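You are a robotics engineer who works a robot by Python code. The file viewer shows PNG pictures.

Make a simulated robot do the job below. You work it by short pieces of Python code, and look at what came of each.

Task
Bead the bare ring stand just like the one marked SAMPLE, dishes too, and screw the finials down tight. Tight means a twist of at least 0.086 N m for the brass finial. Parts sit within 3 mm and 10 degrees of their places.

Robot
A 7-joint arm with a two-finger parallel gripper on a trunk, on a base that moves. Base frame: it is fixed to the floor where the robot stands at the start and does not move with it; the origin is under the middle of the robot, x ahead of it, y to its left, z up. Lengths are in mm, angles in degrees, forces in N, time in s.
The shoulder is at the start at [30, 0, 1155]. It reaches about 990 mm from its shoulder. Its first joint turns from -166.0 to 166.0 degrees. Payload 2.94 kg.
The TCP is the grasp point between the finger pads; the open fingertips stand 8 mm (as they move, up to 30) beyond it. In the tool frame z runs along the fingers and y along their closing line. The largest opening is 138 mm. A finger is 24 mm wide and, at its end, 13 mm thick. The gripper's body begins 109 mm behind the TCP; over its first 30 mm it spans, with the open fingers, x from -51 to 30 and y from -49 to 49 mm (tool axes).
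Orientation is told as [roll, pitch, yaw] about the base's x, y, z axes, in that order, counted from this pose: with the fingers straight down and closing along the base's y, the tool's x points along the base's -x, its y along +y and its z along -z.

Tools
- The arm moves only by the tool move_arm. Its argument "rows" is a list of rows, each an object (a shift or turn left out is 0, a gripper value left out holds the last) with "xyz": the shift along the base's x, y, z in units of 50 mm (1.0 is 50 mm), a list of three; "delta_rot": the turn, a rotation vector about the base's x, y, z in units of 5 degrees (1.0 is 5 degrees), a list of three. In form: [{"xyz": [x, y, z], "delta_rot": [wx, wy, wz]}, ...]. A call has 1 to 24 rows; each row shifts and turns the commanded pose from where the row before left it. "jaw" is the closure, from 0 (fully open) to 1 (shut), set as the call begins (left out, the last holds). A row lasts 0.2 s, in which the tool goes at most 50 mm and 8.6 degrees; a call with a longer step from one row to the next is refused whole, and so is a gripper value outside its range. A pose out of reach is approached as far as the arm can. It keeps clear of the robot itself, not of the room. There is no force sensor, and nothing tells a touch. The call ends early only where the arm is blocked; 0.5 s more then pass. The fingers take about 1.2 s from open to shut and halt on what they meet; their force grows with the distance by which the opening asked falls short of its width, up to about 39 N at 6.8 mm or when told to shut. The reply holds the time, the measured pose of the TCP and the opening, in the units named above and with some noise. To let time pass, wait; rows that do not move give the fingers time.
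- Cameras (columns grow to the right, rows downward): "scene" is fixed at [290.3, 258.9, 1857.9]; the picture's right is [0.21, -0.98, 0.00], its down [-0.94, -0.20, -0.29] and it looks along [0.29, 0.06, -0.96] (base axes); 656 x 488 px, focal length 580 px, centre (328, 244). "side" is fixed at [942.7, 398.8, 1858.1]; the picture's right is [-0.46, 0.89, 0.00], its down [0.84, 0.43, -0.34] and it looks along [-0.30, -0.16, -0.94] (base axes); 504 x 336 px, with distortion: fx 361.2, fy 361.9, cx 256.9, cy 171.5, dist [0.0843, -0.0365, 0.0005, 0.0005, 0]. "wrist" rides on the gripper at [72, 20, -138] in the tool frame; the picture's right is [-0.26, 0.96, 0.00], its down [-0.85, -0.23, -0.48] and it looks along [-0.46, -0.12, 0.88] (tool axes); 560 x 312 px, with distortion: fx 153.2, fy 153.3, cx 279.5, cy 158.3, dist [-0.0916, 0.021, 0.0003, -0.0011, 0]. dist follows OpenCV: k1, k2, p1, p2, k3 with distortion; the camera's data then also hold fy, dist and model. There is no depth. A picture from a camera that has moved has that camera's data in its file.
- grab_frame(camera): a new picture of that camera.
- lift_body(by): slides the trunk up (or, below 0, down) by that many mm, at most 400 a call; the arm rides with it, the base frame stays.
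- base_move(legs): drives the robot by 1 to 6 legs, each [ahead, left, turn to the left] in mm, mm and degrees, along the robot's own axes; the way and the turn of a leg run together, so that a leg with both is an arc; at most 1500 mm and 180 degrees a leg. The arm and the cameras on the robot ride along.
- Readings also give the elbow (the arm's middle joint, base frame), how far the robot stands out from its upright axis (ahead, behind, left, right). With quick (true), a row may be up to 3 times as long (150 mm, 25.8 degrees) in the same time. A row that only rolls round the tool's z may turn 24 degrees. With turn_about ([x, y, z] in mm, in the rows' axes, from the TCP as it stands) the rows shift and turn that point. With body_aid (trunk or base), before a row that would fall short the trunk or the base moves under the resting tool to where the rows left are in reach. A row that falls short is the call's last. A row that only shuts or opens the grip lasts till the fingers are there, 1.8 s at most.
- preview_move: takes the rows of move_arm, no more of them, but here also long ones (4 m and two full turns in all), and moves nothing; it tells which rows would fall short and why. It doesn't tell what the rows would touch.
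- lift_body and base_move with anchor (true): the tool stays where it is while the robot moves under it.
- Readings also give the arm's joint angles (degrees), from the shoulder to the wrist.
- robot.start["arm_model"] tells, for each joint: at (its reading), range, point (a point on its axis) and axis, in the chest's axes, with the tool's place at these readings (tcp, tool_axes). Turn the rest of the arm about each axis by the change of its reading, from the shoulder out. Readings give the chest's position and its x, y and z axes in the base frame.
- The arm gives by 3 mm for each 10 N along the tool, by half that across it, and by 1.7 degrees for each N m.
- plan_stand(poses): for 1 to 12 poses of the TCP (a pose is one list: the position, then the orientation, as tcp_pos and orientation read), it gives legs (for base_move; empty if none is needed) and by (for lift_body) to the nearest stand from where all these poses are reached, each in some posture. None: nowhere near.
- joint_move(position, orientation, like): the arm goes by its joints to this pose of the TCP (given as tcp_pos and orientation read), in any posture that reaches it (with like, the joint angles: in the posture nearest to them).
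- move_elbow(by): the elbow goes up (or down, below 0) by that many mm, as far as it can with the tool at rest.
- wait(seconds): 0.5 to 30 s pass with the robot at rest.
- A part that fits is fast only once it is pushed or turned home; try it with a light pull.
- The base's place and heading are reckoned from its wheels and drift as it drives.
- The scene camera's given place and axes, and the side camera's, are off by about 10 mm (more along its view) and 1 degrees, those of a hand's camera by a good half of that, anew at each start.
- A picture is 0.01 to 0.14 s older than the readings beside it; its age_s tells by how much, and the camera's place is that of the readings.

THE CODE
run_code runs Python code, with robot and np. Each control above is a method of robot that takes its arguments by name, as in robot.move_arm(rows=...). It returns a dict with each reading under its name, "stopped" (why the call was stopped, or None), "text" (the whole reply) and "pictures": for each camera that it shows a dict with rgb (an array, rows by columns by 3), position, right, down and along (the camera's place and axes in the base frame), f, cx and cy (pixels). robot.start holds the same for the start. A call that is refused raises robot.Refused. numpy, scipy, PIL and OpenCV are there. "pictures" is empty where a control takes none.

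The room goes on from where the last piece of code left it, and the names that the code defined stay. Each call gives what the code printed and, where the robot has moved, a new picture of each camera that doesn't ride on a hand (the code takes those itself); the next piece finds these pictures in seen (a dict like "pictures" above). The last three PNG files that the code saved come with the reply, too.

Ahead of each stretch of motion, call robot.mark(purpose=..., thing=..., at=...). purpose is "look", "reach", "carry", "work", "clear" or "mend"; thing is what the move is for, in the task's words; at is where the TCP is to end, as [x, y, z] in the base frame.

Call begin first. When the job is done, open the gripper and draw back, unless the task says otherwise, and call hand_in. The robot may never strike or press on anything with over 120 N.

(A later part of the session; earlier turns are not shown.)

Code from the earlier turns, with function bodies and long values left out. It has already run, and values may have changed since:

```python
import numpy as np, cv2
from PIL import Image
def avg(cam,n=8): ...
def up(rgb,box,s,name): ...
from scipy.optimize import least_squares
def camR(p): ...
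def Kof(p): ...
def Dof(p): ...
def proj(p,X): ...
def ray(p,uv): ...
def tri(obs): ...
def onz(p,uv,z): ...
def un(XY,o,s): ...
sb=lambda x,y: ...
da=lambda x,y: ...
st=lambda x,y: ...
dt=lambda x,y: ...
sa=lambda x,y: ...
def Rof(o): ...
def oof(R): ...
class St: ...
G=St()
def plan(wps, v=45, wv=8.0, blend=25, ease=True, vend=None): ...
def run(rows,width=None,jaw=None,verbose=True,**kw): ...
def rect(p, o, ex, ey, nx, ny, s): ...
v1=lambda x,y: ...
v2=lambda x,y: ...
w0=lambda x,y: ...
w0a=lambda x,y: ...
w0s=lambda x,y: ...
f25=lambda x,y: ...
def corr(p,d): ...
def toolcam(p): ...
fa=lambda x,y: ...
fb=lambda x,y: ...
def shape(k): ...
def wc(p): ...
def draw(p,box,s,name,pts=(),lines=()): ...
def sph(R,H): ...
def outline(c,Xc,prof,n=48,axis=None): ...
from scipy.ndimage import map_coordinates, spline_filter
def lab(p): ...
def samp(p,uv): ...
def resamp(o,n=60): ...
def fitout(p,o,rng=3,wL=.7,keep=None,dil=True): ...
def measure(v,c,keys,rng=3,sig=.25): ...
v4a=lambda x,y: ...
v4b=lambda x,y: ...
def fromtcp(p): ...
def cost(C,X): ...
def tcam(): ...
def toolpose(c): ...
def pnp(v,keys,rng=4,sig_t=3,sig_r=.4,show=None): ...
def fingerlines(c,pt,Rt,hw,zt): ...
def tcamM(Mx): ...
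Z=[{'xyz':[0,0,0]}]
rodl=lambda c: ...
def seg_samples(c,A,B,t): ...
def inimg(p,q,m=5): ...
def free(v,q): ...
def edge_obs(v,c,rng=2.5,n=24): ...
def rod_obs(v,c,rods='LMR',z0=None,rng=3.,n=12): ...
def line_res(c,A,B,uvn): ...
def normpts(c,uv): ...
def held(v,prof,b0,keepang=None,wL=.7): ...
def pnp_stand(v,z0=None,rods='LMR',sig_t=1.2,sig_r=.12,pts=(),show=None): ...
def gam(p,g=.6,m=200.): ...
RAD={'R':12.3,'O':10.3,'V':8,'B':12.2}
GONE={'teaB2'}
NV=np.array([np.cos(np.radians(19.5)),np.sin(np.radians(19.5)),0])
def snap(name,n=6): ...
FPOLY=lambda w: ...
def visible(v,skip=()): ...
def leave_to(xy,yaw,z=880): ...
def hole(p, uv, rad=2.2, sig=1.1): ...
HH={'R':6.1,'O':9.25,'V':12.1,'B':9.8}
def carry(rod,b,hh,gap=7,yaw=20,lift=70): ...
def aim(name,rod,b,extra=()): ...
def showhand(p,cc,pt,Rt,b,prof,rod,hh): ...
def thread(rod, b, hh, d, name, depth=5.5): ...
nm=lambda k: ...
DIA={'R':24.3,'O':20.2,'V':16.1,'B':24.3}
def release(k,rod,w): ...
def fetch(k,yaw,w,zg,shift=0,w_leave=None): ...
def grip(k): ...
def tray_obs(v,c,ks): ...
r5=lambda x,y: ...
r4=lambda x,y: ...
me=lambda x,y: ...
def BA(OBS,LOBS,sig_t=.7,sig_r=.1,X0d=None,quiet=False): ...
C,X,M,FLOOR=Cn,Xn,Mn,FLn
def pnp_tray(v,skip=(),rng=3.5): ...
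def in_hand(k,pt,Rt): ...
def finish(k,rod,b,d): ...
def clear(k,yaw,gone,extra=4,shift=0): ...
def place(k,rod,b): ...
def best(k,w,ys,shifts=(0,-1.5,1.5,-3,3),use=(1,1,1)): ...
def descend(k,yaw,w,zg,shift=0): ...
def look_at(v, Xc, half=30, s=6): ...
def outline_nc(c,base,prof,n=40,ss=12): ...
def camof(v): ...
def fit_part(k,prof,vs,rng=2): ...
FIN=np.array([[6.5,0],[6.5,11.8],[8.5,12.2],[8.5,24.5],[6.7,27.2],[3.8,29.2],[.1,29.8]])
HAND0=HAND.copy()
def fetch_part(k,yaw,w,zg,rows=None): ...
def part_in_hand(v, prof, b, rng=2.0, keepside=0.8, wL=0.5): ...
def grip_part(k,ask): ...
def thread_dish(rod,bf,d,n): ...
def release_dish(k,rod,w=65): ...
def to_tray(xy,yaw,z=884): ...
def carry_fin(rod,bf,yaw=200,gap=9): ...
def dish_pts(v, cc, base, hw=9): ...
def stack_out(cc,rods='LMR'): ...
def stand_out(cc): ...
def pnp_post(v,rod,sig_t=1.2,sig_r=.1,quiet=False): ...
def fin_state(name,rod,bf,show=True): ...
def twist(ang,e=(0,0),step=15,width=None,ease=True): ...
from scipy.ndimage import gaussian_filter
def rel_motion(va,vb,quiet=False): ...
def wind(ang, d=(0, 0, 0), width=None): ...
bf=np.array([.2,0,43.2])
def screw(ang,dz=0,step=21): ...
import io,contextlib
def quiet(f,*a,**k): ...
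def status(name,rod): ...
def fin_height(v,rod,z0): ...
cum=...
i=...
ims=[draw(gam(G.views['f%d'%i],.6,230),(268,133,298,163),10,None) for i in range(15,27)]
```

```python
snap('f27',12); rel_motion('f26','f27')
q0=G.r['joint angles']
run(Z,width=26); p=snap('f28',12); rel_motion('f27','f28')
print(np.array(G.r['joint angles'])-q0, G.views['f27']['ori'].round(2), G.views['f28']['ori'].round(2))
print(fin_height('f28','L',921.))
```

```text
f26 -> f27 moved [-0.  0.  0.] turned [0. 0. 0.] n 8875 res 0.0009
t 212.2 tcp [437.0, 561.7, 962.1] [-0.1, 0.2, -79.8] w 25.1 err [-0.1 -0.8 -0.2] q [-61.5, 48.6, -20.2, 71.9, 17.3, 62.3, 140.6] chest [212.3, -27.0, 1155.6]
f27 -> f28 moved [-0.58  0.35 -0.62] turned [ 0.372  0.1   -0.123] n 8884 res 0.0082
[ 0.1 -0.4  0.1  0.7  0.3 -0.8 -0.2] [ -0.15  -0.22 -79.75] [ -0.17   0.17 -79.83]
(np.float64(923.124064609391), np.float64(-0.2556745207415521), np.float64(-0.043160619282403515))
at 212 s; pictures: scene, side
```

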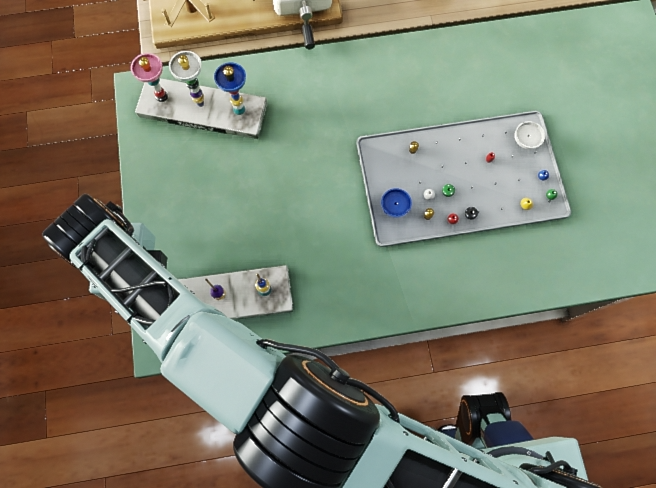

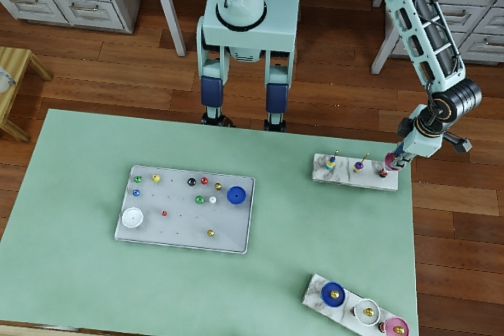

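```python
def ortho(v,rod,z,R,st=.25):
    p=G.views[v]; cc=p.get('cc') or quiet(pnp_post,v,rod)[0]; g=np.arange(-R,R+.01,st); xx,yy=np.meshgrid(g,g); ax=X['rod%s_top'%rod]
    P=np.c_[xx.ravel()+ax[0],yy.ravel()+ax[1],np.full(xx.size,z)]; uv=proj(cc,P)
    im=np.stack([map_coordinates(p['rgb'][...,c].astype(float),[uv[:,1],uv[:,0]],order=3).reshape(xx.shape) for c in range(3)],-1)
    _,Rt=toolpose(cc); return im,xx,yy,cc,Rt
def sink(va,vb,rod,zd):
    out=[]
    for z,R,kind in((zd+34.7,33,'rim'),(zd+25.7+28,11,'dome')):
        A,xx,yy,ca,Ra=ortho(va,rod,z,R); B,_,_,cb,Rb=ortho(vb,rod,z,R); r=np.hypot(xx,yy); tx=xx*Ra[0,0]+yy*Ra[1,0]; ty=xx*Ra[0,1]+yy*Ra[1,1]
        m=((r>23)&(r<31.5)&(((tx>16))|((tx<0)&(np.abs(ty)<7)))) if kind=='rim' else r<7.5
        f=lambda im:(lambda g:gaussian_filter(g,(1.5,1.5,0))-gaussian_filter(g,(12,12,0)))(np.log(im+15))
        a,b=f(A),f(B); ys,xs=np.nonzero(m)
        def res(d): return np.concatenate([map_coordinates(b[...,c],[ys+d[1]*4,xs+d[0]*4],order=1,mode='nearest')-a[ys,xs,c] for c in range(3)])
        s=least_squares(res,[0.01,0.01],loss='soft_l1',f_scale=.05,diff_step=None); out.append(s.x)
    ax=X['rod%s_top'%rod]; dv=ca['position']-np.r_[ax[:2],z]; e=dv[:2]/np.linalg.norm(dv[:2]); sl=np.linalg.norm(dv[:2])/dv[2]; d=out[1]-out[0]
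    print(va,vb,'rim',out[0].round(2),'dome',out[1].round(2),'finial dz %.2f side %.2f'%(-(d@e)/sl,d@[-e[1],e[0]]))
for a,b in [('f4','f5'),('f4','f7'),('f12','f26'),('f4','f12'),('f4','f26'),('f7','f28'),('f26','f28'),('f12','f25'),('f3','f11'),('f11','f23'),('f11','f22'),('f10','f20'),('f2','f17'),('f2','f16'),('f8','f14'),('f9','f13'),('f15','f16'),('f13','f14')]:
    print(cum.get(a,950),cum.get(b,950),end=' '); sink(a,b,'L',894.)
```

```text
275 275 f4 f5 rim [-0.09  0.01] dome [-0.02 -0.08] finial dz 0.20 side -0.07
275 275 f4 f7 rim [-0.22 -0.2 ] dome [-0.02 -0.17] finial dz -0.06 side -0.20
610 950 f12 f26 rim [ 0.12 -0.17] dome [-0.04  0.21] finial dz -0.78 side 0.15
275 610 f4 f12 rim [ 0.02 -0.09] dome [0.03 0.3 ] finial dz -0.81 side -0.02
275 950 f4 f26 rim [ 0.15 -0.3 ] dome [0.01 0.53] finial dz -1.71 side 0.12
275 950 f7 f28 rim [1.21 0.45] dome [0.11 1.09] finial dz -1.40 side 1.08
950 950 f26 f28 rim [0.02 0.41] dome [0.04 0.38] finial dz 0.04 side -0.02
610 920 f12 f25 rim [0.25 1.1 ] dome [-0.67  0.95] finial dz 0.24 side 0.92
180 515 f3 f11 rim [-0.25  0.36] dome [-0.58  0.15] finial dz -0.75 side 0.16
515 860 f11 f23 rim [ 0.91 -3.23] dome [-0.3   0.03] finial dz -1.63 side -3.39
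515 830 f11 f22 rim [-0.39 -0.15] dome [-0.34 -0.65] finial dz -0.01 side 0.51
440 770 f10 f20 rim [ 0.07 -0.6 ] dome [-0.22 -0.89] finial dz -0.66 side -0.24
0 680 f2 f17 rim [0.13 0.16] dome [0.81 0.32] finial dz -1.43 side 0.07
0 650 f2 f16 rim [-0.06  0.16] dome [0.44 0.58] finial dz -1.13 side 0.37
275 650 f8 f14 rim [0.09 0.46] dome [0.48 0.38] finial dz -0.15 side -0.39
275 650 f9 f13 rim [-0.48  0.17] dome [0.36 0.55] finial dz -1.38 side -0.63
650 650 f15 f16 rim [0.06 0.02] dome [0.13 0.02] finial dz -0.13 side -0.04
650 650 f13 f14 rim [-0.19 -0.16] dome [ 0.01 -0.06] finial dz -0.40 side -0.10
at 212 s; pictures: none, as the robot has not moved
```

```python
def roll(ang,step=22,width=None,verbose=True):
    s=np.sign(ang); n=int(np.ceil((abs(ang)-22)/step)); a=[12]+[(abs(ang)-22)/n]*n+[10]
    return run([{'delta_rot':[0,0,float(s*x/5)]} for x in a],width=width,verbose=verbose)
wind(310,(0,-.2,.3))
dv,dr,pt=status('f29','L')
b2=quiet(part_in_hand,'f29',FIN,bf)
if np.hypot(b2[0]+.3,b2[1]+.2)>1.1: raise RuntimeError('off centre')
run(Z,width=15.8,verbose=False); status('f30','L')
roll(-310); status('f31','L'); sink('f26','f31','L',894.); sink('f12','f31','L',894.)
draw(gam(G.views['f31'],.7,230),(235,95,335,185),10,'a.png')
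```

```text
t 215.6 tcp [437.7, 559.9, 963.5] [0.1, 0.2, -129.6] w 25.1 err [ 0.6 -2.4  0.9] q [-25.8, 54.8, 44.5, 72.1, -38.4, 67.8, -137.4] chest [212.3, -27.0, 1155.6]
f29 yaw -130 lag vis 0.52 read 0.40 z 963.41 vis-cmd [ 1.86 -0.7   0.8 ] tilt [0.2  0.19] fin [-0.45 -0.69] w 25.1 n 43 q7 -137.4
f30 yaw -130 lag vis 0.48 read 0.39 z 963.44 vis-cmd [ 1.65 -0.38  0.84] tilt [0.13 0.18] fin [-0.58 -0.25] w 17.8 n 42 q7 -137.3
t 220.3 tcp [437.6, 561.4, 962.6] [-0.2, -0.3, -79.7] w 17.8 err [ 0.5 -0.9 -0. ] q [-61.2, 48.8, -19.7, 71.4, 16.6, 62.9, 140.9] chest [211.2, -26.1, 1153.1]
f31 yaw -80 lag vis 0.32 read 0.31 z 962.56 vis-cmd [ 1.88 -0.5  -0.05] tilt [-0.19 -0.26] fin [-1.15  0.11] w 17.8 n 13 q7 140.9
f26 f31 rim [0.03 0.2 ] dome [0.01 0.32] finial dz -0.22 side 0.03
f12 f31 rim [ 0.15 -0.08] dome [0.02 0.58] finial dz -1.36 side 0.11
at 220 s; pictures: scene, side, a.png
```

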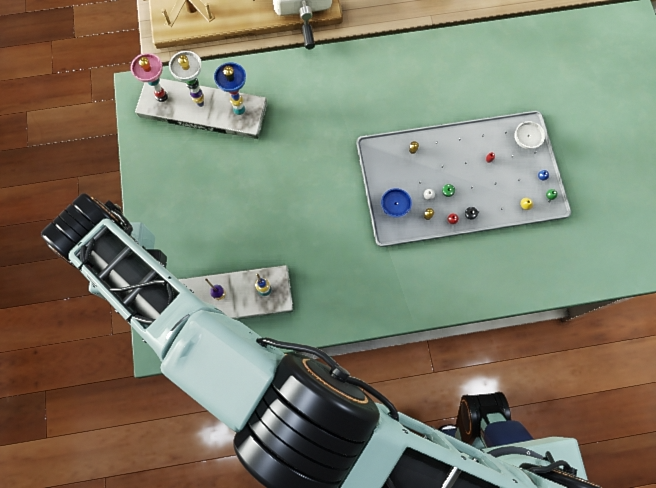

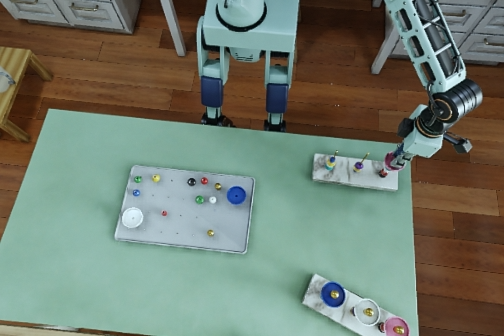

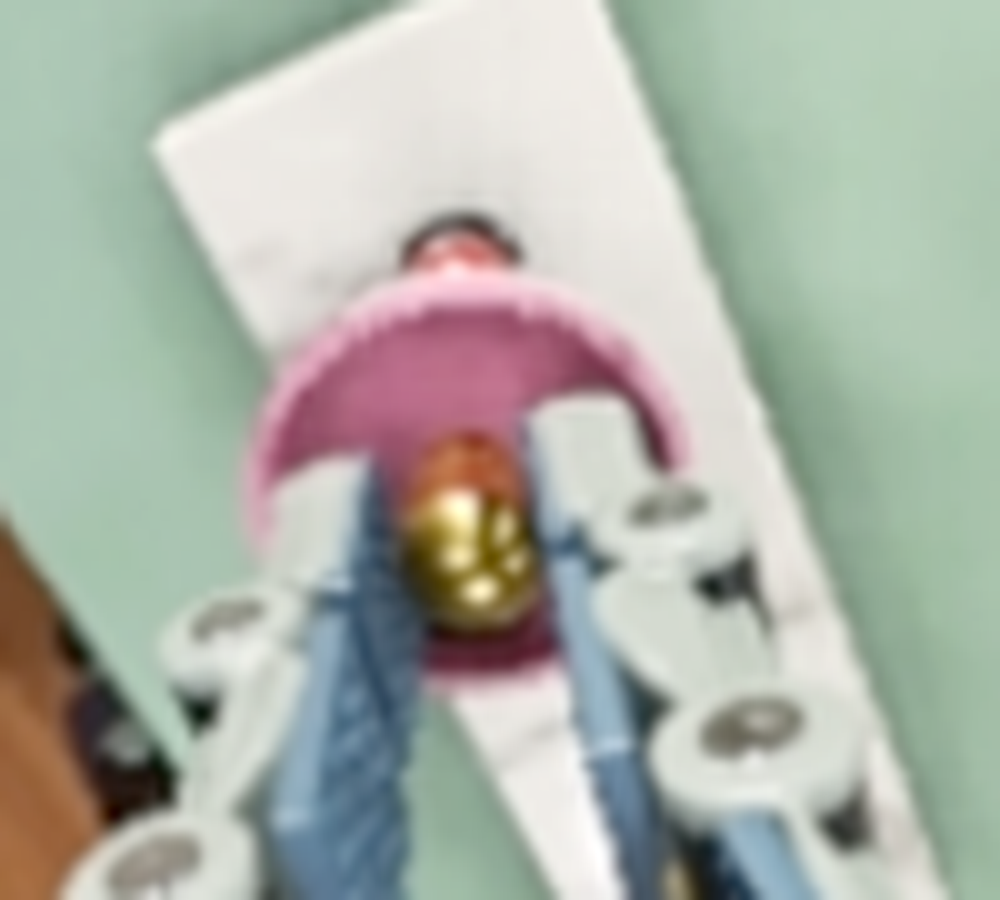

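```python
run(Z,width=12.6,verbose=False); status('f32','L'); rel_motion('f31','f32')
prev='f32'
for i,a in enumerate((5,8,10)):
    run([{'delta_rot':[0,0,-a/10]}]*2,verbose=False); n='f%d'%(33+i); dv,dr,pt=status(n,'L'); m,rv=rel_motion(prev,n); prev=n
    if abs(dv-dr)>.7: print('stand turned?'); break
draw(gam(G.views[n],.7,230),(235,95,335,185),10,'a.png'); print(G.r['text'])
```

```text
f32 yaw -80 lag vis 0.34 read 0.32 z 962.45 vis-cmd [ 1.93 -0.48 -0.15] tilt [-0.2  -0.33] fin [-1.17  0.23] w 17.8 n 13 q7 140.9
f31 -> f32 moved [ 0.01  0.01 -0.04] turned [-0.02   0.007  0.026] n 8886 res 0.0045
f33 yaw -85 lag vis 0.64 read 0.62 z 962.32 vis-cmd [ 1.73 -0.4  -0.29] tilt [ 0.03 -0.28] fin [-1.02  0.09] w 17.8 n 13 q7 145.2
f32 -> f33 moved [-0.32 -0.27  0.1 ] turned [ 0.048 -0.311 -4.532] n 8898 res 0.0148
f34 yaw -93 lag vis 0.20 read 0.17 z 961.92 vis-cmd [ 1.66 -0.49 -0.68] tilt [-0.01 -0.07] fin [-0.97  0.22] w 17.8 n 20 q7 152.6
f33 -> f34 moved [ 3.18 -1.38 -1.09] turned [0.304 0.177 0.149] n 8926 res 0.0838
f35 yaw -103 lag vis 0.47 read 0.47 z 962.39 vis-cmd [ 1.61 -0.18 -0.21] tilt [ 0.02 -0.06] fin [-1.04 -0.01] w 17.8 n 7 q7 161.3
f34 -> f35 moved [ 0.21 -0.09  0.83] turned [-0.018  0.015 -0.054] n 8994 res 0.0897
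time: 223.1
tcp_pos: [437.4, 561.3, 962.6]
orientation: [0.0, -0.1, -102.6]
width: 17.8
joint angles: [-64.0, 49.4, -24.5, 71.7, 20.7, 63.2, 161.3]
elbow: [278.3, 275.8, 1362.6]
joints allow a turn about the tool's z of: [20.0, -360.0]
trunk travel left (down, up): [-375.0, 79.0]
robot x, y, heading: [212.5, -24.9, 20.9]
stands out: [502.0, 283.0, 538.0, 283.0]
chest position: [211.2, -26.1, 1153.1]
chest axes: [[0.9329, 0.3601, -0.0001], [-0.3601, 0.9329, -0.0002], [0.0001, 0.0002, 1.0]]
at 223 s; pictures: scene, side, a.png
```

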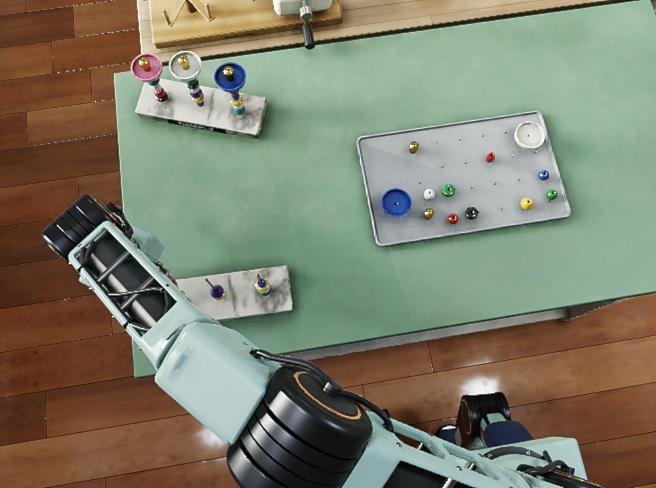

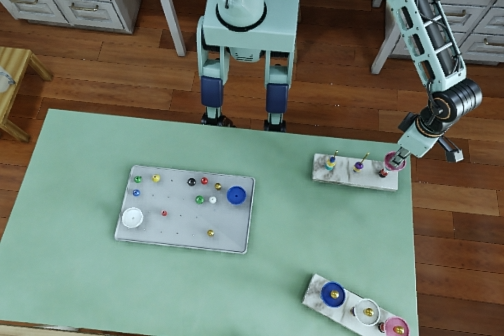

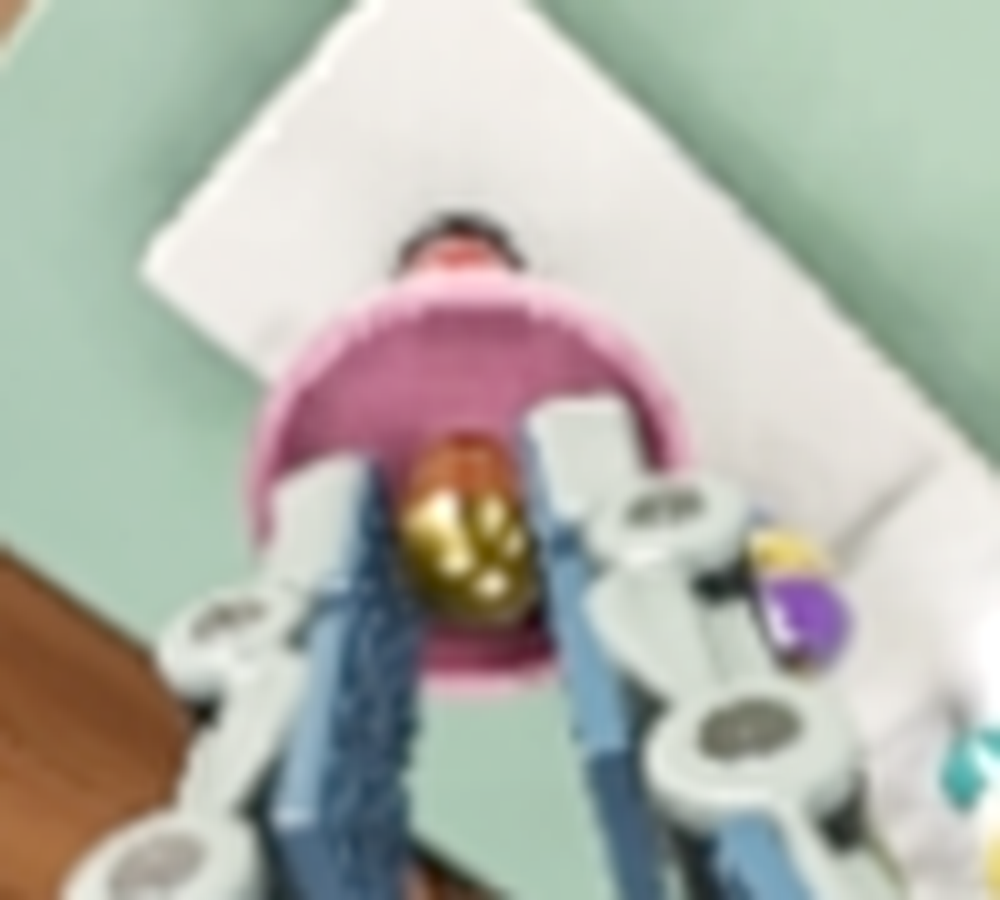

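```python
run(Z,width=26); p=snap('f36',12); rel_motion('f35','f36'); status('f36','L'); sink('f8','f36','L',894.); sink('f9','f35','L',894.); sink('f14','f36','L',894.);  sink('f13','f35','L',894.)
```

```text
t 224.4 tcp [436.4, 562.4, 962.7] [0.0, -0.1, -102.6] w 26.0 err [-0.7  0.1  0.1] q [-63.9, 49.4, -24.5, 71.6, 20.7, 63.3, 161.4] chest [211.1, -26.3, 1153.1]
f35 -> f36 moved [0.2  0.38 0.66] turned [-0.025  0.002 -0.103] n 8989 res 0.0065
f36 yaw -103 lag vis 0.42 read 0.42 z 962.96 vis-cmd [ 1.78 -0.05  0.36] tilt [ 0.02 -0.05] fin [-1.16 -0.05] w 26.0 n 7 q7 161.4
f8 f36 rim [0.43 0.37] dome [0.6  1.12] finial dz -1.53 side 0.14
f9 f35 rim [0.11 0.24] dome [0.47 1.22] finial dz -2.14 side 0.05
f14 f36 rim [0.03 0.02] dome [0.14 0.68] finial dz -1.19 side 0.31
f13 f35 rim [ 0.14 -0.14] dome [0.13 0.66] finial dz -1.25 side 0.51
at 224 s; pictures: scene, side
```

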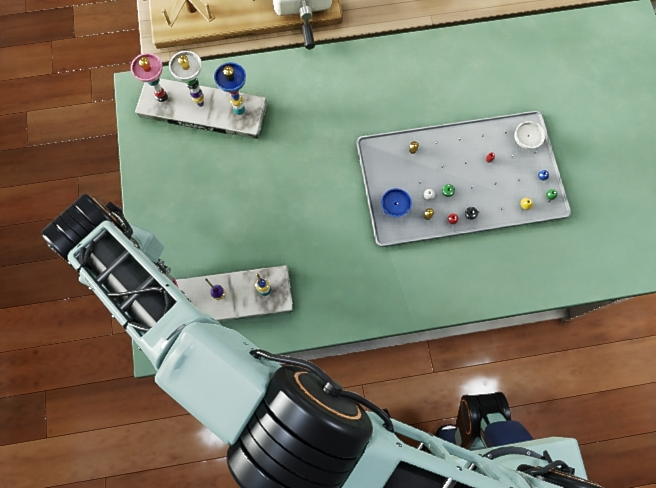

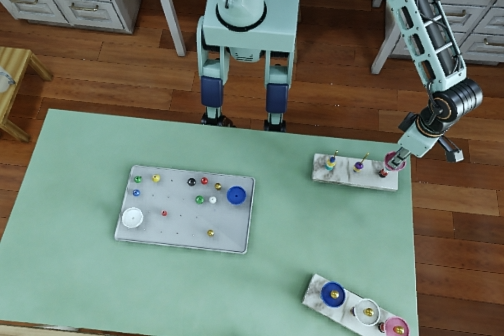

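```python
def roll(ang,dz=0,step=22,width=None,verbose=True):
    s=np.sign(ang); n=int(np.ceil((abs(ang)-16)/step)); a=[8]+[(abs(ang)-16)/n]*n+[8]
    rows=[{'delta_rot':[0,0,float(s*x/5)]} for x in a]; rows[0]['xyz']=[0,0,dz/50]
    return run(rows,width=width,verbose=verbose)
wind(333,(-.2,-.1,1.0))
status('f37','L'); b2=quiet(part_in_hand,'f37',FIN,bf)
if np.hypot(b2[0]+.1,b2[1]+.2)>1.2: raise RuntimeError('off centre')
run(Z,width=15.8,verbose=False); status('f38','L')
roll(-310,-2.); status('f39','L'); sink('f31','f39','L',894.); sink('f26','f39','L',894.); sink('f12','f39','L',894.); rel_motion('f31','f39'); print(G.views['f31']['cmd'],G.cp)
draw(gam(G.views['f39'],.7,230),(235,95,335,185),10,'a.png')
```

```text
t 228.0 tcp [437.2, 562.0, 963.3] [0.0, 0.1, -129.3] w 26.0 err [ 0.3 -0.2 -0.3] q [-25.5, 54.9, 45.1, 72.0, -38.7, 68.1, -137.5] chest [211.2, -26.3, 1153.1]
f37 yaw -130 lag vis 0.79 read 0.68 z 963.96 vis-cmd [ 1.64 -0.7   0.36] tilt [0.02 0.14] fin [ 0.36 -0.2 ] w 26.0 n 43 q7 -137.5
f38 yaw -130 lag vis 0.20 read 0.10 z 963.86 vis-cmd [ 1.71 -0.7   0.25] tilt [-0.02  0.15] fin [ 0.26 -0.24] w 17.9 n 44 q7 -137.0
t 232.2 tcp [437.1, 560.5, 963.0] [0.1, -0.1, -79.8] w 17.9 err [ 0.2 -1.7  1.4] q [-62.0, 48.9, -20.9, 71.7, 17.5, 62.6, 140.5] chest [211.2, -26.4, 1153.1]
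f39 yaw -80 lag vis 0.26 read 0.25 z 961.19 vis-cmd [ 1.97 -0.67 -0.41] tilt [ 0.09 -0.12] fin [-1.33  0.  ] w 17.9 n 13 q7 140.5
f31 f39 rim [0.08 0.08] dome [0.08 0.34] finial dz -0.50 side 0.02
f26 f39 rim [0.02 0.2 ] dome [0.1  0.65] finial dz -0.92 side -0.06
f12 f39 rim [0.19 0.02] dome [0.09 0.86] finial dz -1.71 side 0.07
f31 -> f39 moved [-0.18 -0.07 -0.58] turned [ 0.152 -0.249 -0.089] n 8886 res 0.0078
[437.137 562.26  962.604] [436.937 562.16  961.604]
at 232 s; pictures: scene, side, a.png
```

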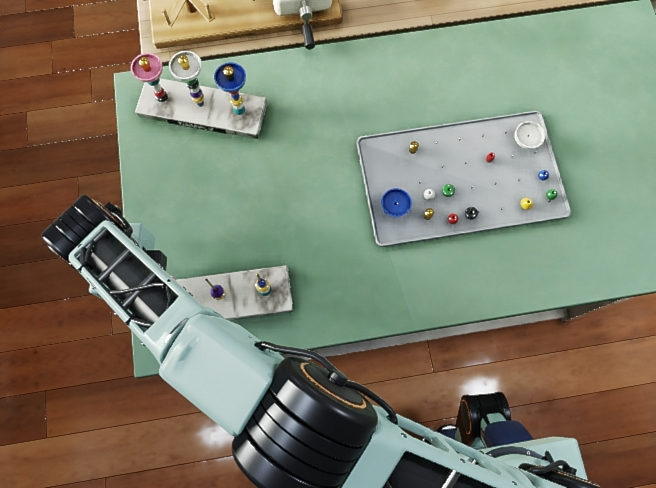

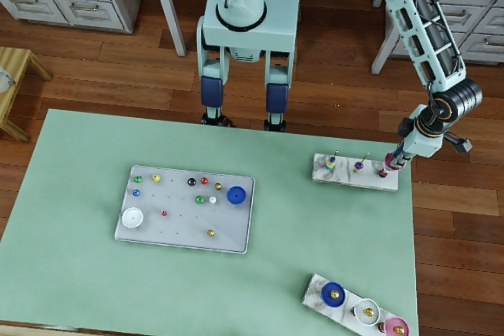

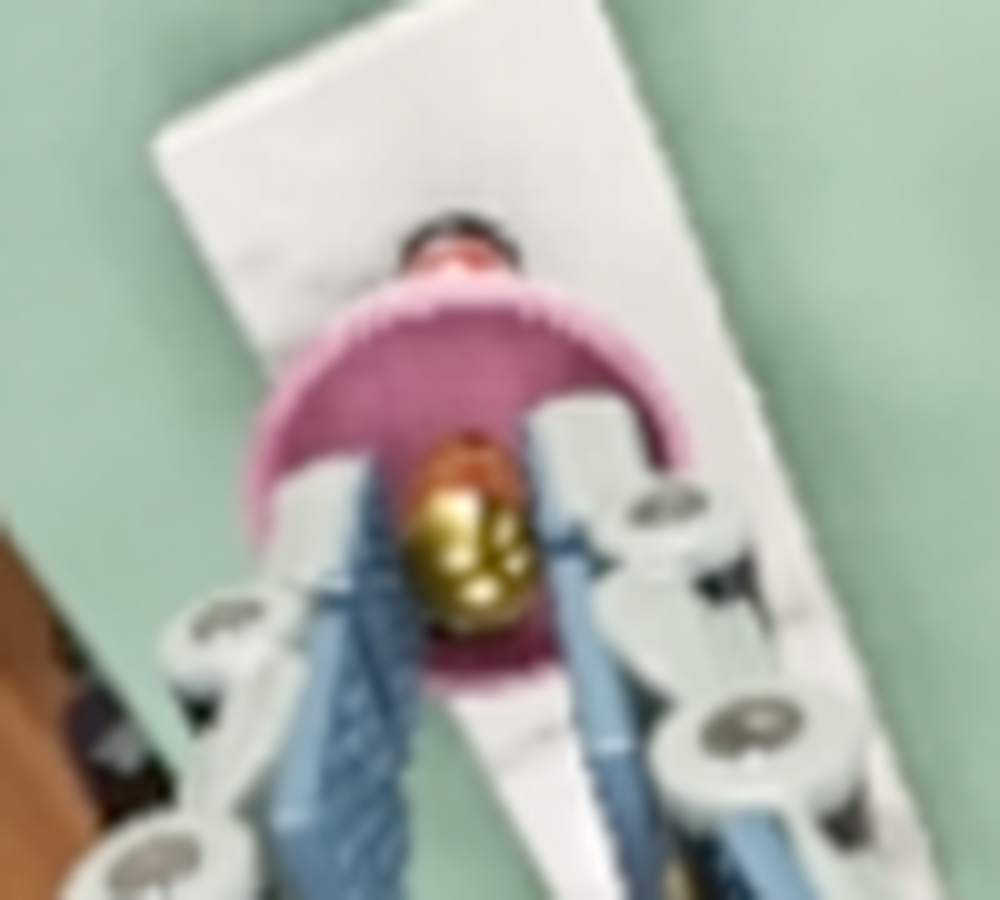

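```python
def firm(n,rod,ang=25,dz=-1.5,ask=12.6,wo=26):
    k=max(2,int(np.ceil((ang-4)/11)))
    run([{'xyz':[0,0,dz/50],'delta_rot':[0,0,-4/5]}]+[{'delta_rot':[0,0,-(ang-4)/k/5]}]*k,width=ask,verbose=False)
    status(n+'a',rod)
status('f39b','L')
firm('f40','L')
a=np.array(seen['side']['rgb']); 
run(Z,width=24); snap('f41',12); rel_motion('f40a','f41'); status('f41','L'); sink('f35','f40a','L',894.); sink('f36','f41','L',894.)
draw(gam(G.views['f41'],.7,230),(235,95,335,185),10,'a.png')
```

```text
f39b yaw -80 lag vis 0.26 read 0.25 z 961.25 vis-cmd [ 1.93 -0.61 -0.36] tilt [ 0.1  -0.12] fin [-1.31 -0.11] w 17.9 n 13 q7 140.5
f40a yaw -105 lag vis 0.55 read 0.55 z 960.91 vis-cmd [ 1.62 -0.36  0.81] tilt [0.2  0.23] fin [-1.34 -0.15] w 17.9 n 7 q7 162.6
t 233.9 tcp [436.6, 561.7, 960.4] [-0.3, 0.1, -104.5] w 23.9 err [-0.3 -0.5  0.3] q [-64.6, 49.8, -25.8, 71.9, 22.2, 63.2, 162.4] chest [211.1, -26.3, 1153.1]
f40a -> f41 moved [-1.2  -0.53 -1.89] turned [-0.074  0.434 -0.278] n 8991 res 0.0104
f41 yaw -105 lag vis 0.48 read 0.47 z 959.85 vis-cmd [ 1.23 -0.53 -0.25] tilt [-0.26  0.04] fin [-1.61  0.53] w 23.9 n 7 q7 162.4
f35 f40a rim [-0.07 -0.34] dome [ 0.1  -0.01] finial dz -0.73 side -0.01
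f36 f41 rim [ 0.37 -0.31] dome [ 0.31 -0.04] finial dz -0.43 side 0.17
at 234 s; pictures: scene, side, a.png
```

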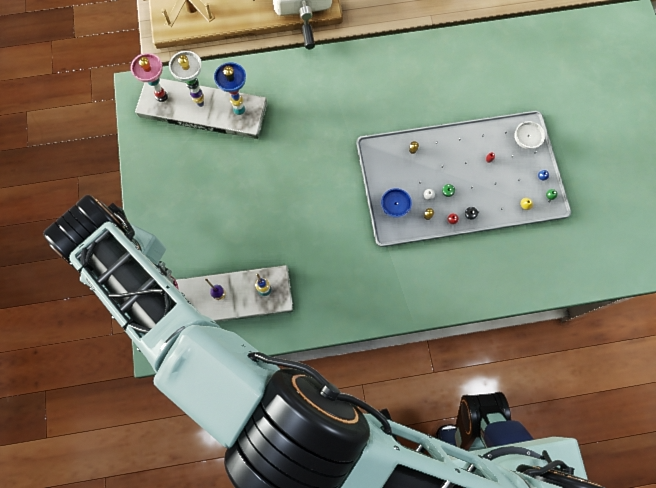

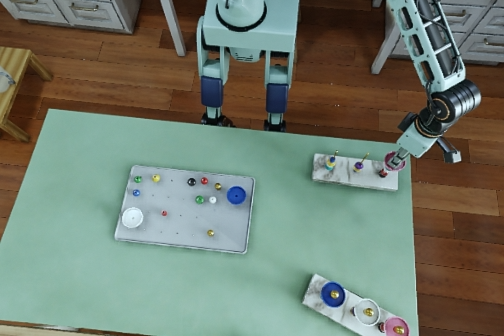

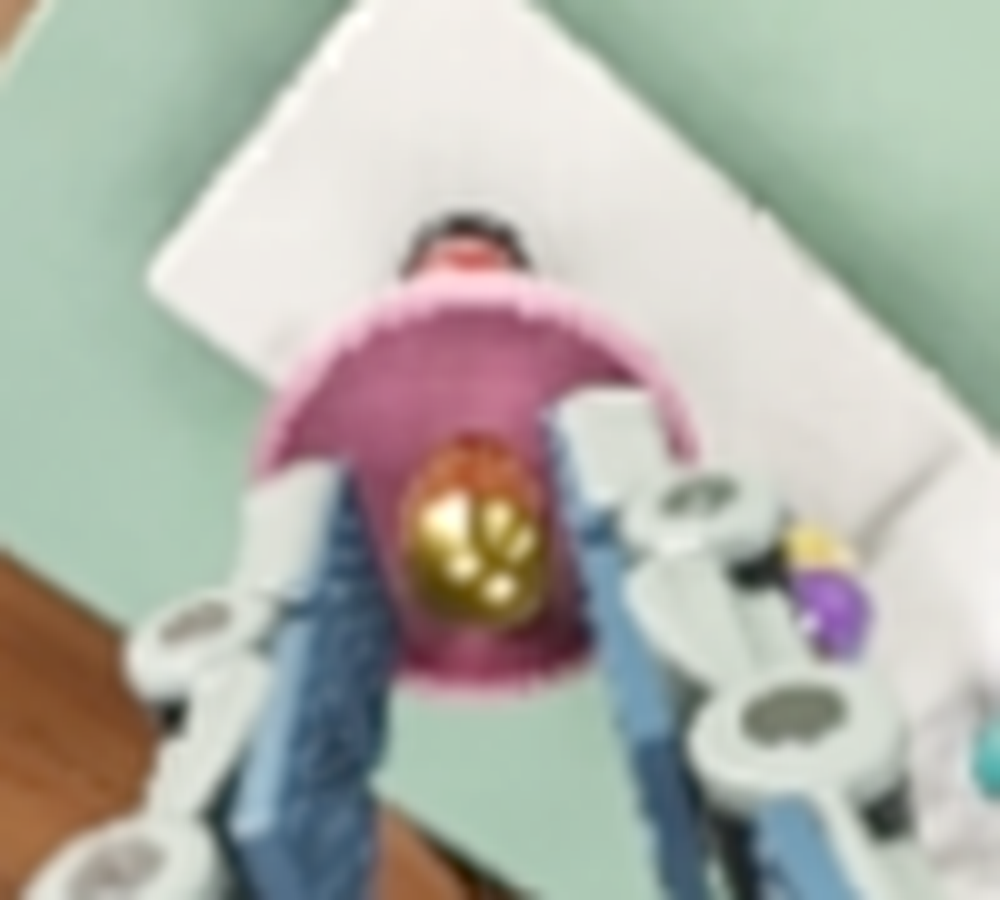

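```python
def gray(p): return p['rgb'].astype(float).mean(2)
SIDE0=gray(avg('side',6))
def stand_shift(box=(305,145,345,190)):
    B=gray(avg('side',2)); x0,y0,x1,y1=box; ys,xs=np.mgrid[y0:y1,x0:x1]
    f=lambda g:gaussian_filter(np.log(g+10),.8)-gaussian_filter(np.log(g+10),4)
    a,b=f(SIDE0)[ys,xs],f(B)
    c=min(((np.abs(b[ys+j,xs+i]-a).mean(),i,j) for i in range(-8,9) for j in range(-12,13)))
    s=least_squares(lambda d:(map_coordinates(b,[ys+d[1],xs+d[0]],order=1)-a).ravel(),[c[1]+.01,c[2]+.01],loss='soft_l1',f_scale=.03)
    return s.x*2.9
wind(335,(.2,.1,3.0))
status('f42','L'); b2=quiet(part_in_hand,'f42',FIN,bf); print(stand_shift())
if np.hypot(b2[0]+.1,b2[1]+.2)>1.2: raise RuntimeError('off centre')
run(Z,width=12.6,verbose=False); status('f43','L')
for i in range(10):
    run([{'delta_rot':[0,0,-8/5],'xyz':[0,0,(-2 if i==0 else 0)/50]},{'delta_rot':[0,0,-15/5]},{'delta_rot':[0,0,-8/5]}],verbose=False)
    dv,dr,pt=status('f%d'%(44+i),'L'); s=stand_shift(); print('   stand',s.round(1))
    if np.hypot(*s)>2.5 or (i>=3 and pt[2]-G.cp[2]<.5): break
LAST='f%d'%(44+i); draw(gam(G.views[LAST],.7,230),(235,95,335,185),10,'a.png')
```

```text
t 237.4 tcp [437.1, 561.3, 963.9] [0.1, -0.1, -129.1] w 23.9 err [-0.  -1.   0.8] q [-25.9, 54.9, 44.6, 71.6, -38.2, 68.3, -137.9] chest [211.1, -26.3, 1153.1]
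f42 yaw -130 lag vis 0.91 read 0.85 z 963.62 vis-cmd [ 1.13 -0.34  0.52] tilt [ 0.09 -0.08] fin [0.21 0.23] w 23.9 n 42 q7 -137.9
[0.036 0.004]
f43 yaw -130 lag vis 0.44 read 0.34 z 963.53 vis-cmd [ 1.63 -0.43  0.42] tilt [ 0.14 -0.09] fin [-0.15 -0.13] w 18.0 n 44 q7 -137.6
f44 yaw -161 lag vis 0.71 read 0.60 z 962.93 vis-cmd [ 1.83 -0.67  1.83] tilt [-0.13 -0.  ] fin [-0.43 -0.03] w 18.0 n 49 q7 -108.8
   stand [ 0. -0.]
f45 yaw 168 lag vis 0.62 read 0.37 z 962.7 vis-cmd [ 1.3  -0.59  1.59] tilt [-0.13 -0.03] fin [-0.24 -0.13] w 18.0 n 50 q7 -80.6
   stand [0.1 0. ]
f46 yaw 137 lag vis 0.56 read 0.47 z 960.88 vis-cmd [ 1.33 -0.72 -0.23] tilt [0.02 0.01] fin [-0.74 -0.1 ] w 18.0 n 49 q7 -52.8
   stand [0.1 0. ]
f47 yaw 106 lag vis 0.69 read 0.61 z 961.52 vis-cmd [ 1.22 -1.2   0.42] tilt [-0.02 -0.  ] fin [-1.82 -0.42] w 18.0 n 55 q7 -25.3
   stand [ 0. -0.]
at 242 s; pictures: scene, side, a.png
```

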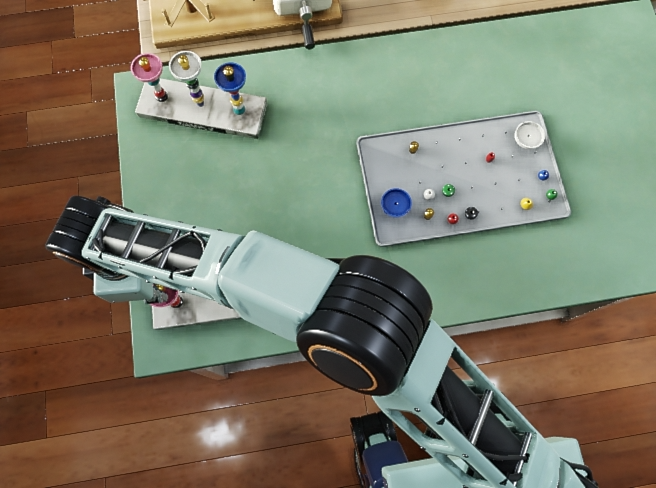

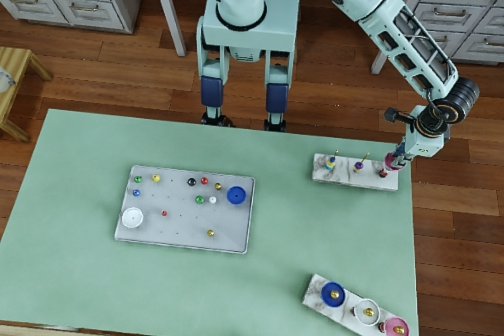

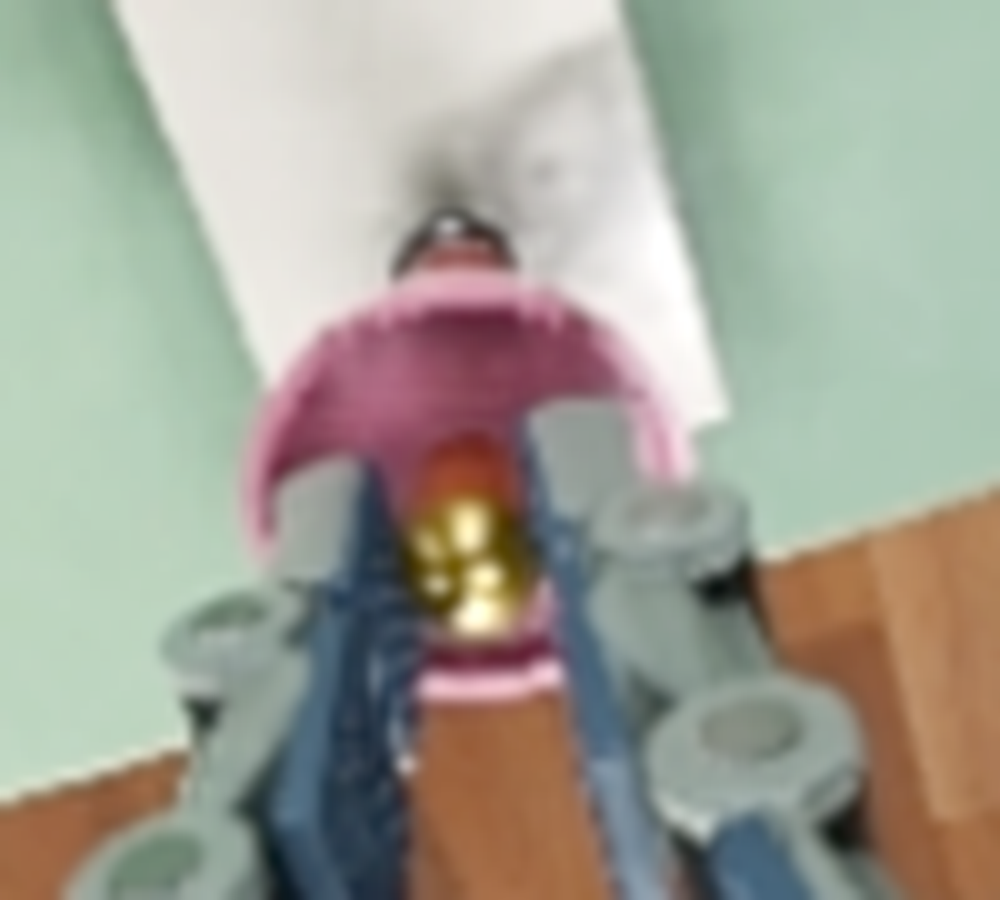

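```python
robot.mark(purpose='clear',thing='brass finial',at=[438,562,1000])
run(Z,width=24); snap('f48',12); m,rv=rel_motion(LAST,'f48'); status('f48','L')
def twist_held(rv):
    el=np.array(G.r['elbow']); a=G.cp+[0,0,215]-el; a/=np.linalg.norm(a); h=a[:2]/np.linalg.norm(a[:2]); cpl=(rv[:2]@h)*a[2]/np.linalg.norm(a[:2])
    print('spring %.3f deg, tilt coupling %.3f -> twist about %.3f N m'%(rv[2],cpl,-(rv[2]-cpl)/1.7))
twist_held(rv); sink('f20','f47','L',894.); sink('f10','f47','L',894.); sink('f37','f42','L',894.); sink('f29','f42','L',894.); sink('f29','f37','L',894.); sink('f15','f29','L',894.)
```

```text
t 242.7 tcp [438.2, 560.7, 960.9] [0.0, -0.1, 106.6] w 23.6 err [ 1.1 -1.6 -0.2] q [-38.1, 48.9, 20.6, 72.0, -17.3, 62.1, -25.2] chest [210.3, -25.2, 1155.8]
f47 -> f48 moved [-0.08 -0.06 -0.02] turned [ 0.008  0.007 -0.104] n 8259 res 0.0076
f48 yaw 106 lag vis 0.63 read 0.58 z 961.5 vis-cmd [ 1.14 -1.36  0.4 ] tilt [-0.   -0.06] fin [-1.86 -0.37] w 23.6 n 55 q7 -25.2
spring -0.104 deg, tilt coupling -0.005 -> twist about 0.058 N m
f20 f47 rim [0.46 0.59] dome [ 0.24 -0.16] finial dz -1.50 side -0.18
f10 f47 rim [0.74 0.04] dome [ 0.05 -1.06] finial dz -2.39 side -0.54
f37 f42 rim [-0.12  0.1 ] dome [0.13 0.13] finial dz -0.44 side -0.14
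f29 f42 rim [-0.06 -0.09] dome [0.37 0.22] finial dz -1.08 side -0.01
f29 f37 rim [ 0.05 -0.14] dome [0.23 0.12] finial dz -0.60 side 0.10
f15 f29 rim [-0.15  0.1 ] dome [0.1  0.04] finial dz -0.40 side -0.17
at 243 s; pictures: scene, side
```

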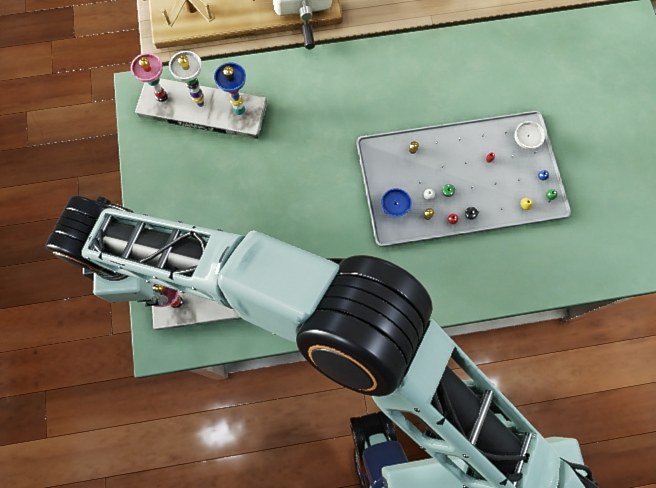

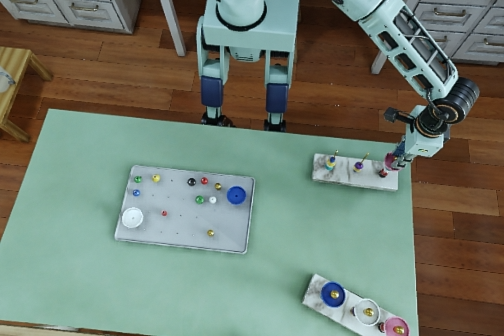

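```python
robot.mark(purpose='work',thing='brass finial',at=[438,562,961])
bf=np.array([.2,0,41.5])
run(plan([(G.cp+[.1,.5,.6],G.cR)]),verbose=False); run(Z,width=9,verbose=False); status('f49','L')
for i in range(6):
    run([{'delta_rot':[0,0,-15/5]},{'delta_rot':[0,0,-8/5],'xyz':[0,0,(-2 if i==0 else 0)/50]},{'delta_rot':[0,0,-8/5]}],verbose=False)
    dv,dr,pt=status('f%d'%(50+i),'L'); s=stand_shift(); print('   stand',s.round(1),'read z',round(G.r['tcp_pos'][2]-G.cp[2],1))
    if np.hypot(*s)>2.5: break
LAST='f%d'%(50+i); draw(gam(G.views[LAST],.7,230),(235,95,335,185),10,'a.png')
for v in('f39','f31','f26','f12'): sink(v,LAST,'L',894.)
rel_motion('f39',LAST); print(G.views['f39']['cmd'],G.cp)
```

```text
f49 yaw 106 lag vis 0.64 read 0.60 z 962.28 vis-cmd [ 1.07 -1.83  0.58] tilt [-0.03 -0.07] fin [-0.34 -0.01] w 18.0 n 55 q7 -25.3
f50 yaw 75 lag vis 0.61 read 0.50 z 961.86 vis-cmd [ 1.41 -0.2   2.15] tilt [-0.04 -0.13] fin [0.71 0.43] w 18.0 n 72 q7 2.5
   stand [-0.1 -0. ] read z 2.9
f51 yaw 44 lag vis 0.35 read 0.25 z 960.98 vis-cmd [ 0.71 -0.93  1.27] tilt [-0.06 -0.15] fin [-0.22 -0.3 ] w 18.0 n 73 q7 30.4
   stand [ 0.  -0.1] read z 2.1
f52 yaw 13 lag vis 0.36 read 0.31 z 959.73 vis-cmd [ 1.11 -0.55  0.02] tilt [-0.02 -0.35] fin [-0.9  -0.23] w 18.0 n 72 q7 58.0
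   stand [ 0. -0.] read z 1.0
f53 yaw -18 lag vis 0.63 read 0.63 z 959.05 vis-cmd [ 0.88 -0.5  -0.66] tilt [0.02 0.06] fin [-1.81 -0.51] w 17.7 n 31 q7 85.1
   stand [ 0.1 -0. ] read z 0.5
f54 yaw -49 lag vis 0.64 read 0.62 z 959.01 vis-cmd [ 1.28  0.39 -0.7 ] tilt [-0.25  0.29] fin [-2.61 -0.17] w 18.3 n 11 q7 112.6
   stand [ 0. -0.] read z -0.7
f55 yaw -80 lag vis 0.57 read 0.55 z 959.37 vis-cmd [ 1.65 -0.6  -0.33] tilt [-0.01 -0.02] fin [-2.29 -0.22] w 18.3 n 13 q7 140.4
   stand [ 0.1 -0.1] read z -0.4
f39 f55 rim [-0.2  -0.05] dome [-0.04 -0.12] finial dz 0.14 side -0.16
f31 f55 rim [-0.24 -0.04] dome [0.06 0.2 ] finial dz -0.50 side -0.28
f26 f55 rim [-0.2   0.13] dome [0.11 0.52] finial dz -0.82 side -0.28
f12 f55 rim [ 0.05 -0.05] dome [0.1  0.71] finial dz -1.54 side -0.08
f39 -> f55 moved [-0.29  0.26 -2.66] turned [0.217 0.117 0.612] n 8876 res 0.0094
[436.937 562.16  961.604] [437.237 562.76  959.704]
at 250 s; pictures: scene, side, a.png
```

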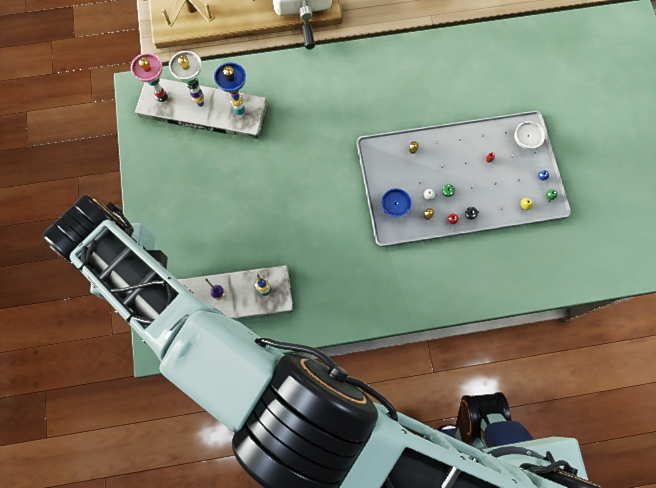

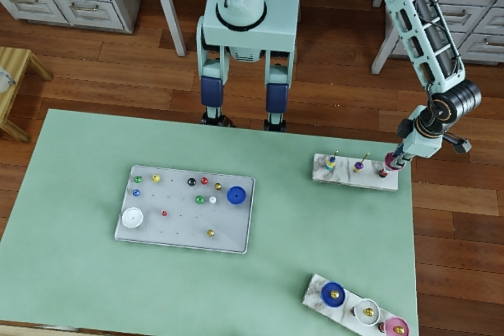

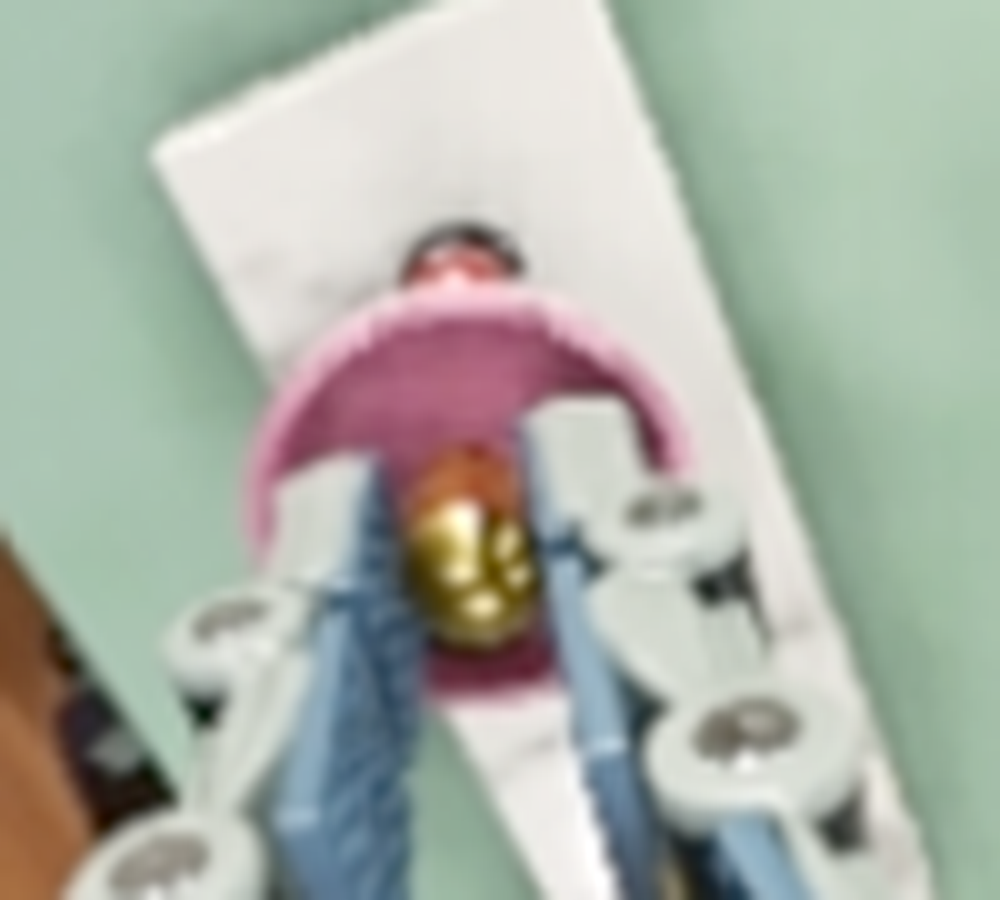

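```python
robot.mark(purpose='clear',thing='brass finial',at=[438,562,995])
run(Z,width=24); snap('f56',10); m,rv=rel_motion(LAST,'f56'); twist_held(rv); status('f56','L')
HAND=HAND0
print(GONE)
best('whiO1',28,range(-70,111,5)); G0=set(GONE); GONE.add('whiO1'); best('blkR1',32,range(-70,111,5)); GONE.add('blkR1'); best('redO2',28,range(-70,111,5)); GONE.add('redO2'); best('grnO',28,range(-70,111,5)); GONE.clear(); GONE.update(G0)
for k in('whiO1','blkR1','redO2','grnO'): print(k,X[k].round(1),[(y,np.round(clear(k,y,GONE|({'whiO1','blkR1'}-{k}),14-RAD[shape(k)] if shape(k)=='O' else 16-RAD[shape(k)]),1).tolist()) for y in(-70,-45,-20,0,20,45,65,110)])
print(NV,HH,DIA,RAD)
```

```text
t 251.4 tcp [437.7, 562.4, 959.3] [0.0, -0.1, -79.5] w 24.2 err [ 0.5 -0.4 -0.4] q [-61.5, 49.1, -20.0, 71.8, 17.0, 62.0, 140.5] chest [210.3, -25.2, 1155.8]
f55 -> f56 moved [-0.04  0.24  0.01] turned [ 0.023 -0.034 -0.316] n 8875 res 0.0076
spring -0.316 deg, tilt coupling 0.012 -> twist about 0.193 N m
f56 yaw -80 lag vis 0.54 read 0.52 z 959.25 vis-cmd [ 1.72 -0.54 -0.45] tilt [-0.01 -0.02] fin [-2.65 -0.31] w 24.2 n 13 q7 140.5
{'yelR2', 'bluV1', 'hPink', 'purB', 'teaB1', 'blkR2', 'whiV', 'bluV2', 'redO1', 'fin2', 'teaB2', 'whiO2', 'yelR1'}
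whiO1 [(np.float64(8.830008009416082), -30, -1.5, array([ 9.9, 51.4, 53.8])), (np.float64(8.677427363352447), -35, 0, array([ 9.2, 51.8, 50.4])), (np.float64(7.93000800941606), -30, 0, array([ 8.4, 52.4, 52.3]))]
blkR1 [(np.float64(2.7524536760173306), -70, 0, array([15.8,  2.7,  8.6])), (np.float64(2.7524536760173306), 110, 0, array([15.8,  2.7,  8.6])), (np.float64(2.183800451008357), -65, 0, array([16.3,  2. ,  9.6]))]
redO2 [(np.float64(7.273773393200296), 10, 0, array([ 7.4,  8.1, 22.6])), (np.float64(6.995623352320891), 5, 1.5, array([ 7.7,  7.5, 21.8])), (np.float64(6.924151032112488), 5, 0, array([ 7.7,  6.1, 22.4]))]
grnO [(np.float64(1.0), 20, 0, array([13.2,  0. ,  2.9])), (np.float64(0.95), 15, 0, array([12.4,  0. ,  3.8])), (np.float64(0.95), 25, 0, array([14.1,  0. ,  2. ]))]
whiO1 [740.1 148.6 812.4] [(-70, [2.2, 53.7, 38.1]), (-45, [4.3, 51.3, 45.9]), (-20, [4.0, 54.1, 54.5]), (0, [-2.1, 60.1, 52.6]), (20, [0.3, 68.5, 44.2]), (45, [-1.8, 58.8, 37.5]), (65, [1.5, 53.4, 38.6]), (110, [2.2, 53.7, 38.1])]
blkR1 [720.   63.2 809.3] [(-70, [15.8, 2.7, 8.6]), (-45, [15.3, 0.7, 4.4]), (-20, [7.8, 3.8, -1.5]), (0, [-1.3, 10.3, -2.0]), (20, [-1.2, 19.4, -2.0]), (45, [-1.7, 9.0, -2.0]), (65, [-0.1, 3.0, -2.0]), (110, [15.8, 2.7, 8.6])]
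redO2 [700.1  96.4 812.6] [(-70, [19.9, 0.0, 39.2]), (-45, [12.5, 0.0, 37.9]), (-20, [5.1, 0.0, 28.0]), (0, [7.8, 4.2, 22.6]), (20, [5.6, 12.6, 24.2]), (45, [10.3, 3.0, 23.0]), (65, [19.6, 0.0, 23.7]), (110, [19.9, 0.0, 39.2])]
grnO [787.7 -82.4 812.4] [(-70, [3.8, 9.8, -2.0]), (-45, [2.4, 0.2, -0.3]), (-20, [6.0, 0.0, 4.0]), (0, [12.7, 0.0, 6.7]), (20, [13.2, 0.0, 2.9]), (45, [13.3, 0.0, -1.1]), (65, [10.8, 0.0, -2.0]), (110, [3.8, 9.8, -2.0])]
[0.943 0.334 0.   ] {'R': 6.1, 'O': 9.25, 'V': 12.1, 'B': 9.8} {'R': 24.3, 'O': 20.7, 'V': 16.1, 'B': 24.3} {'R': 12.3, 'O': 10.3, 'V': 8, 'B': 12.2}
at 251 s; pictures: scene, side
```

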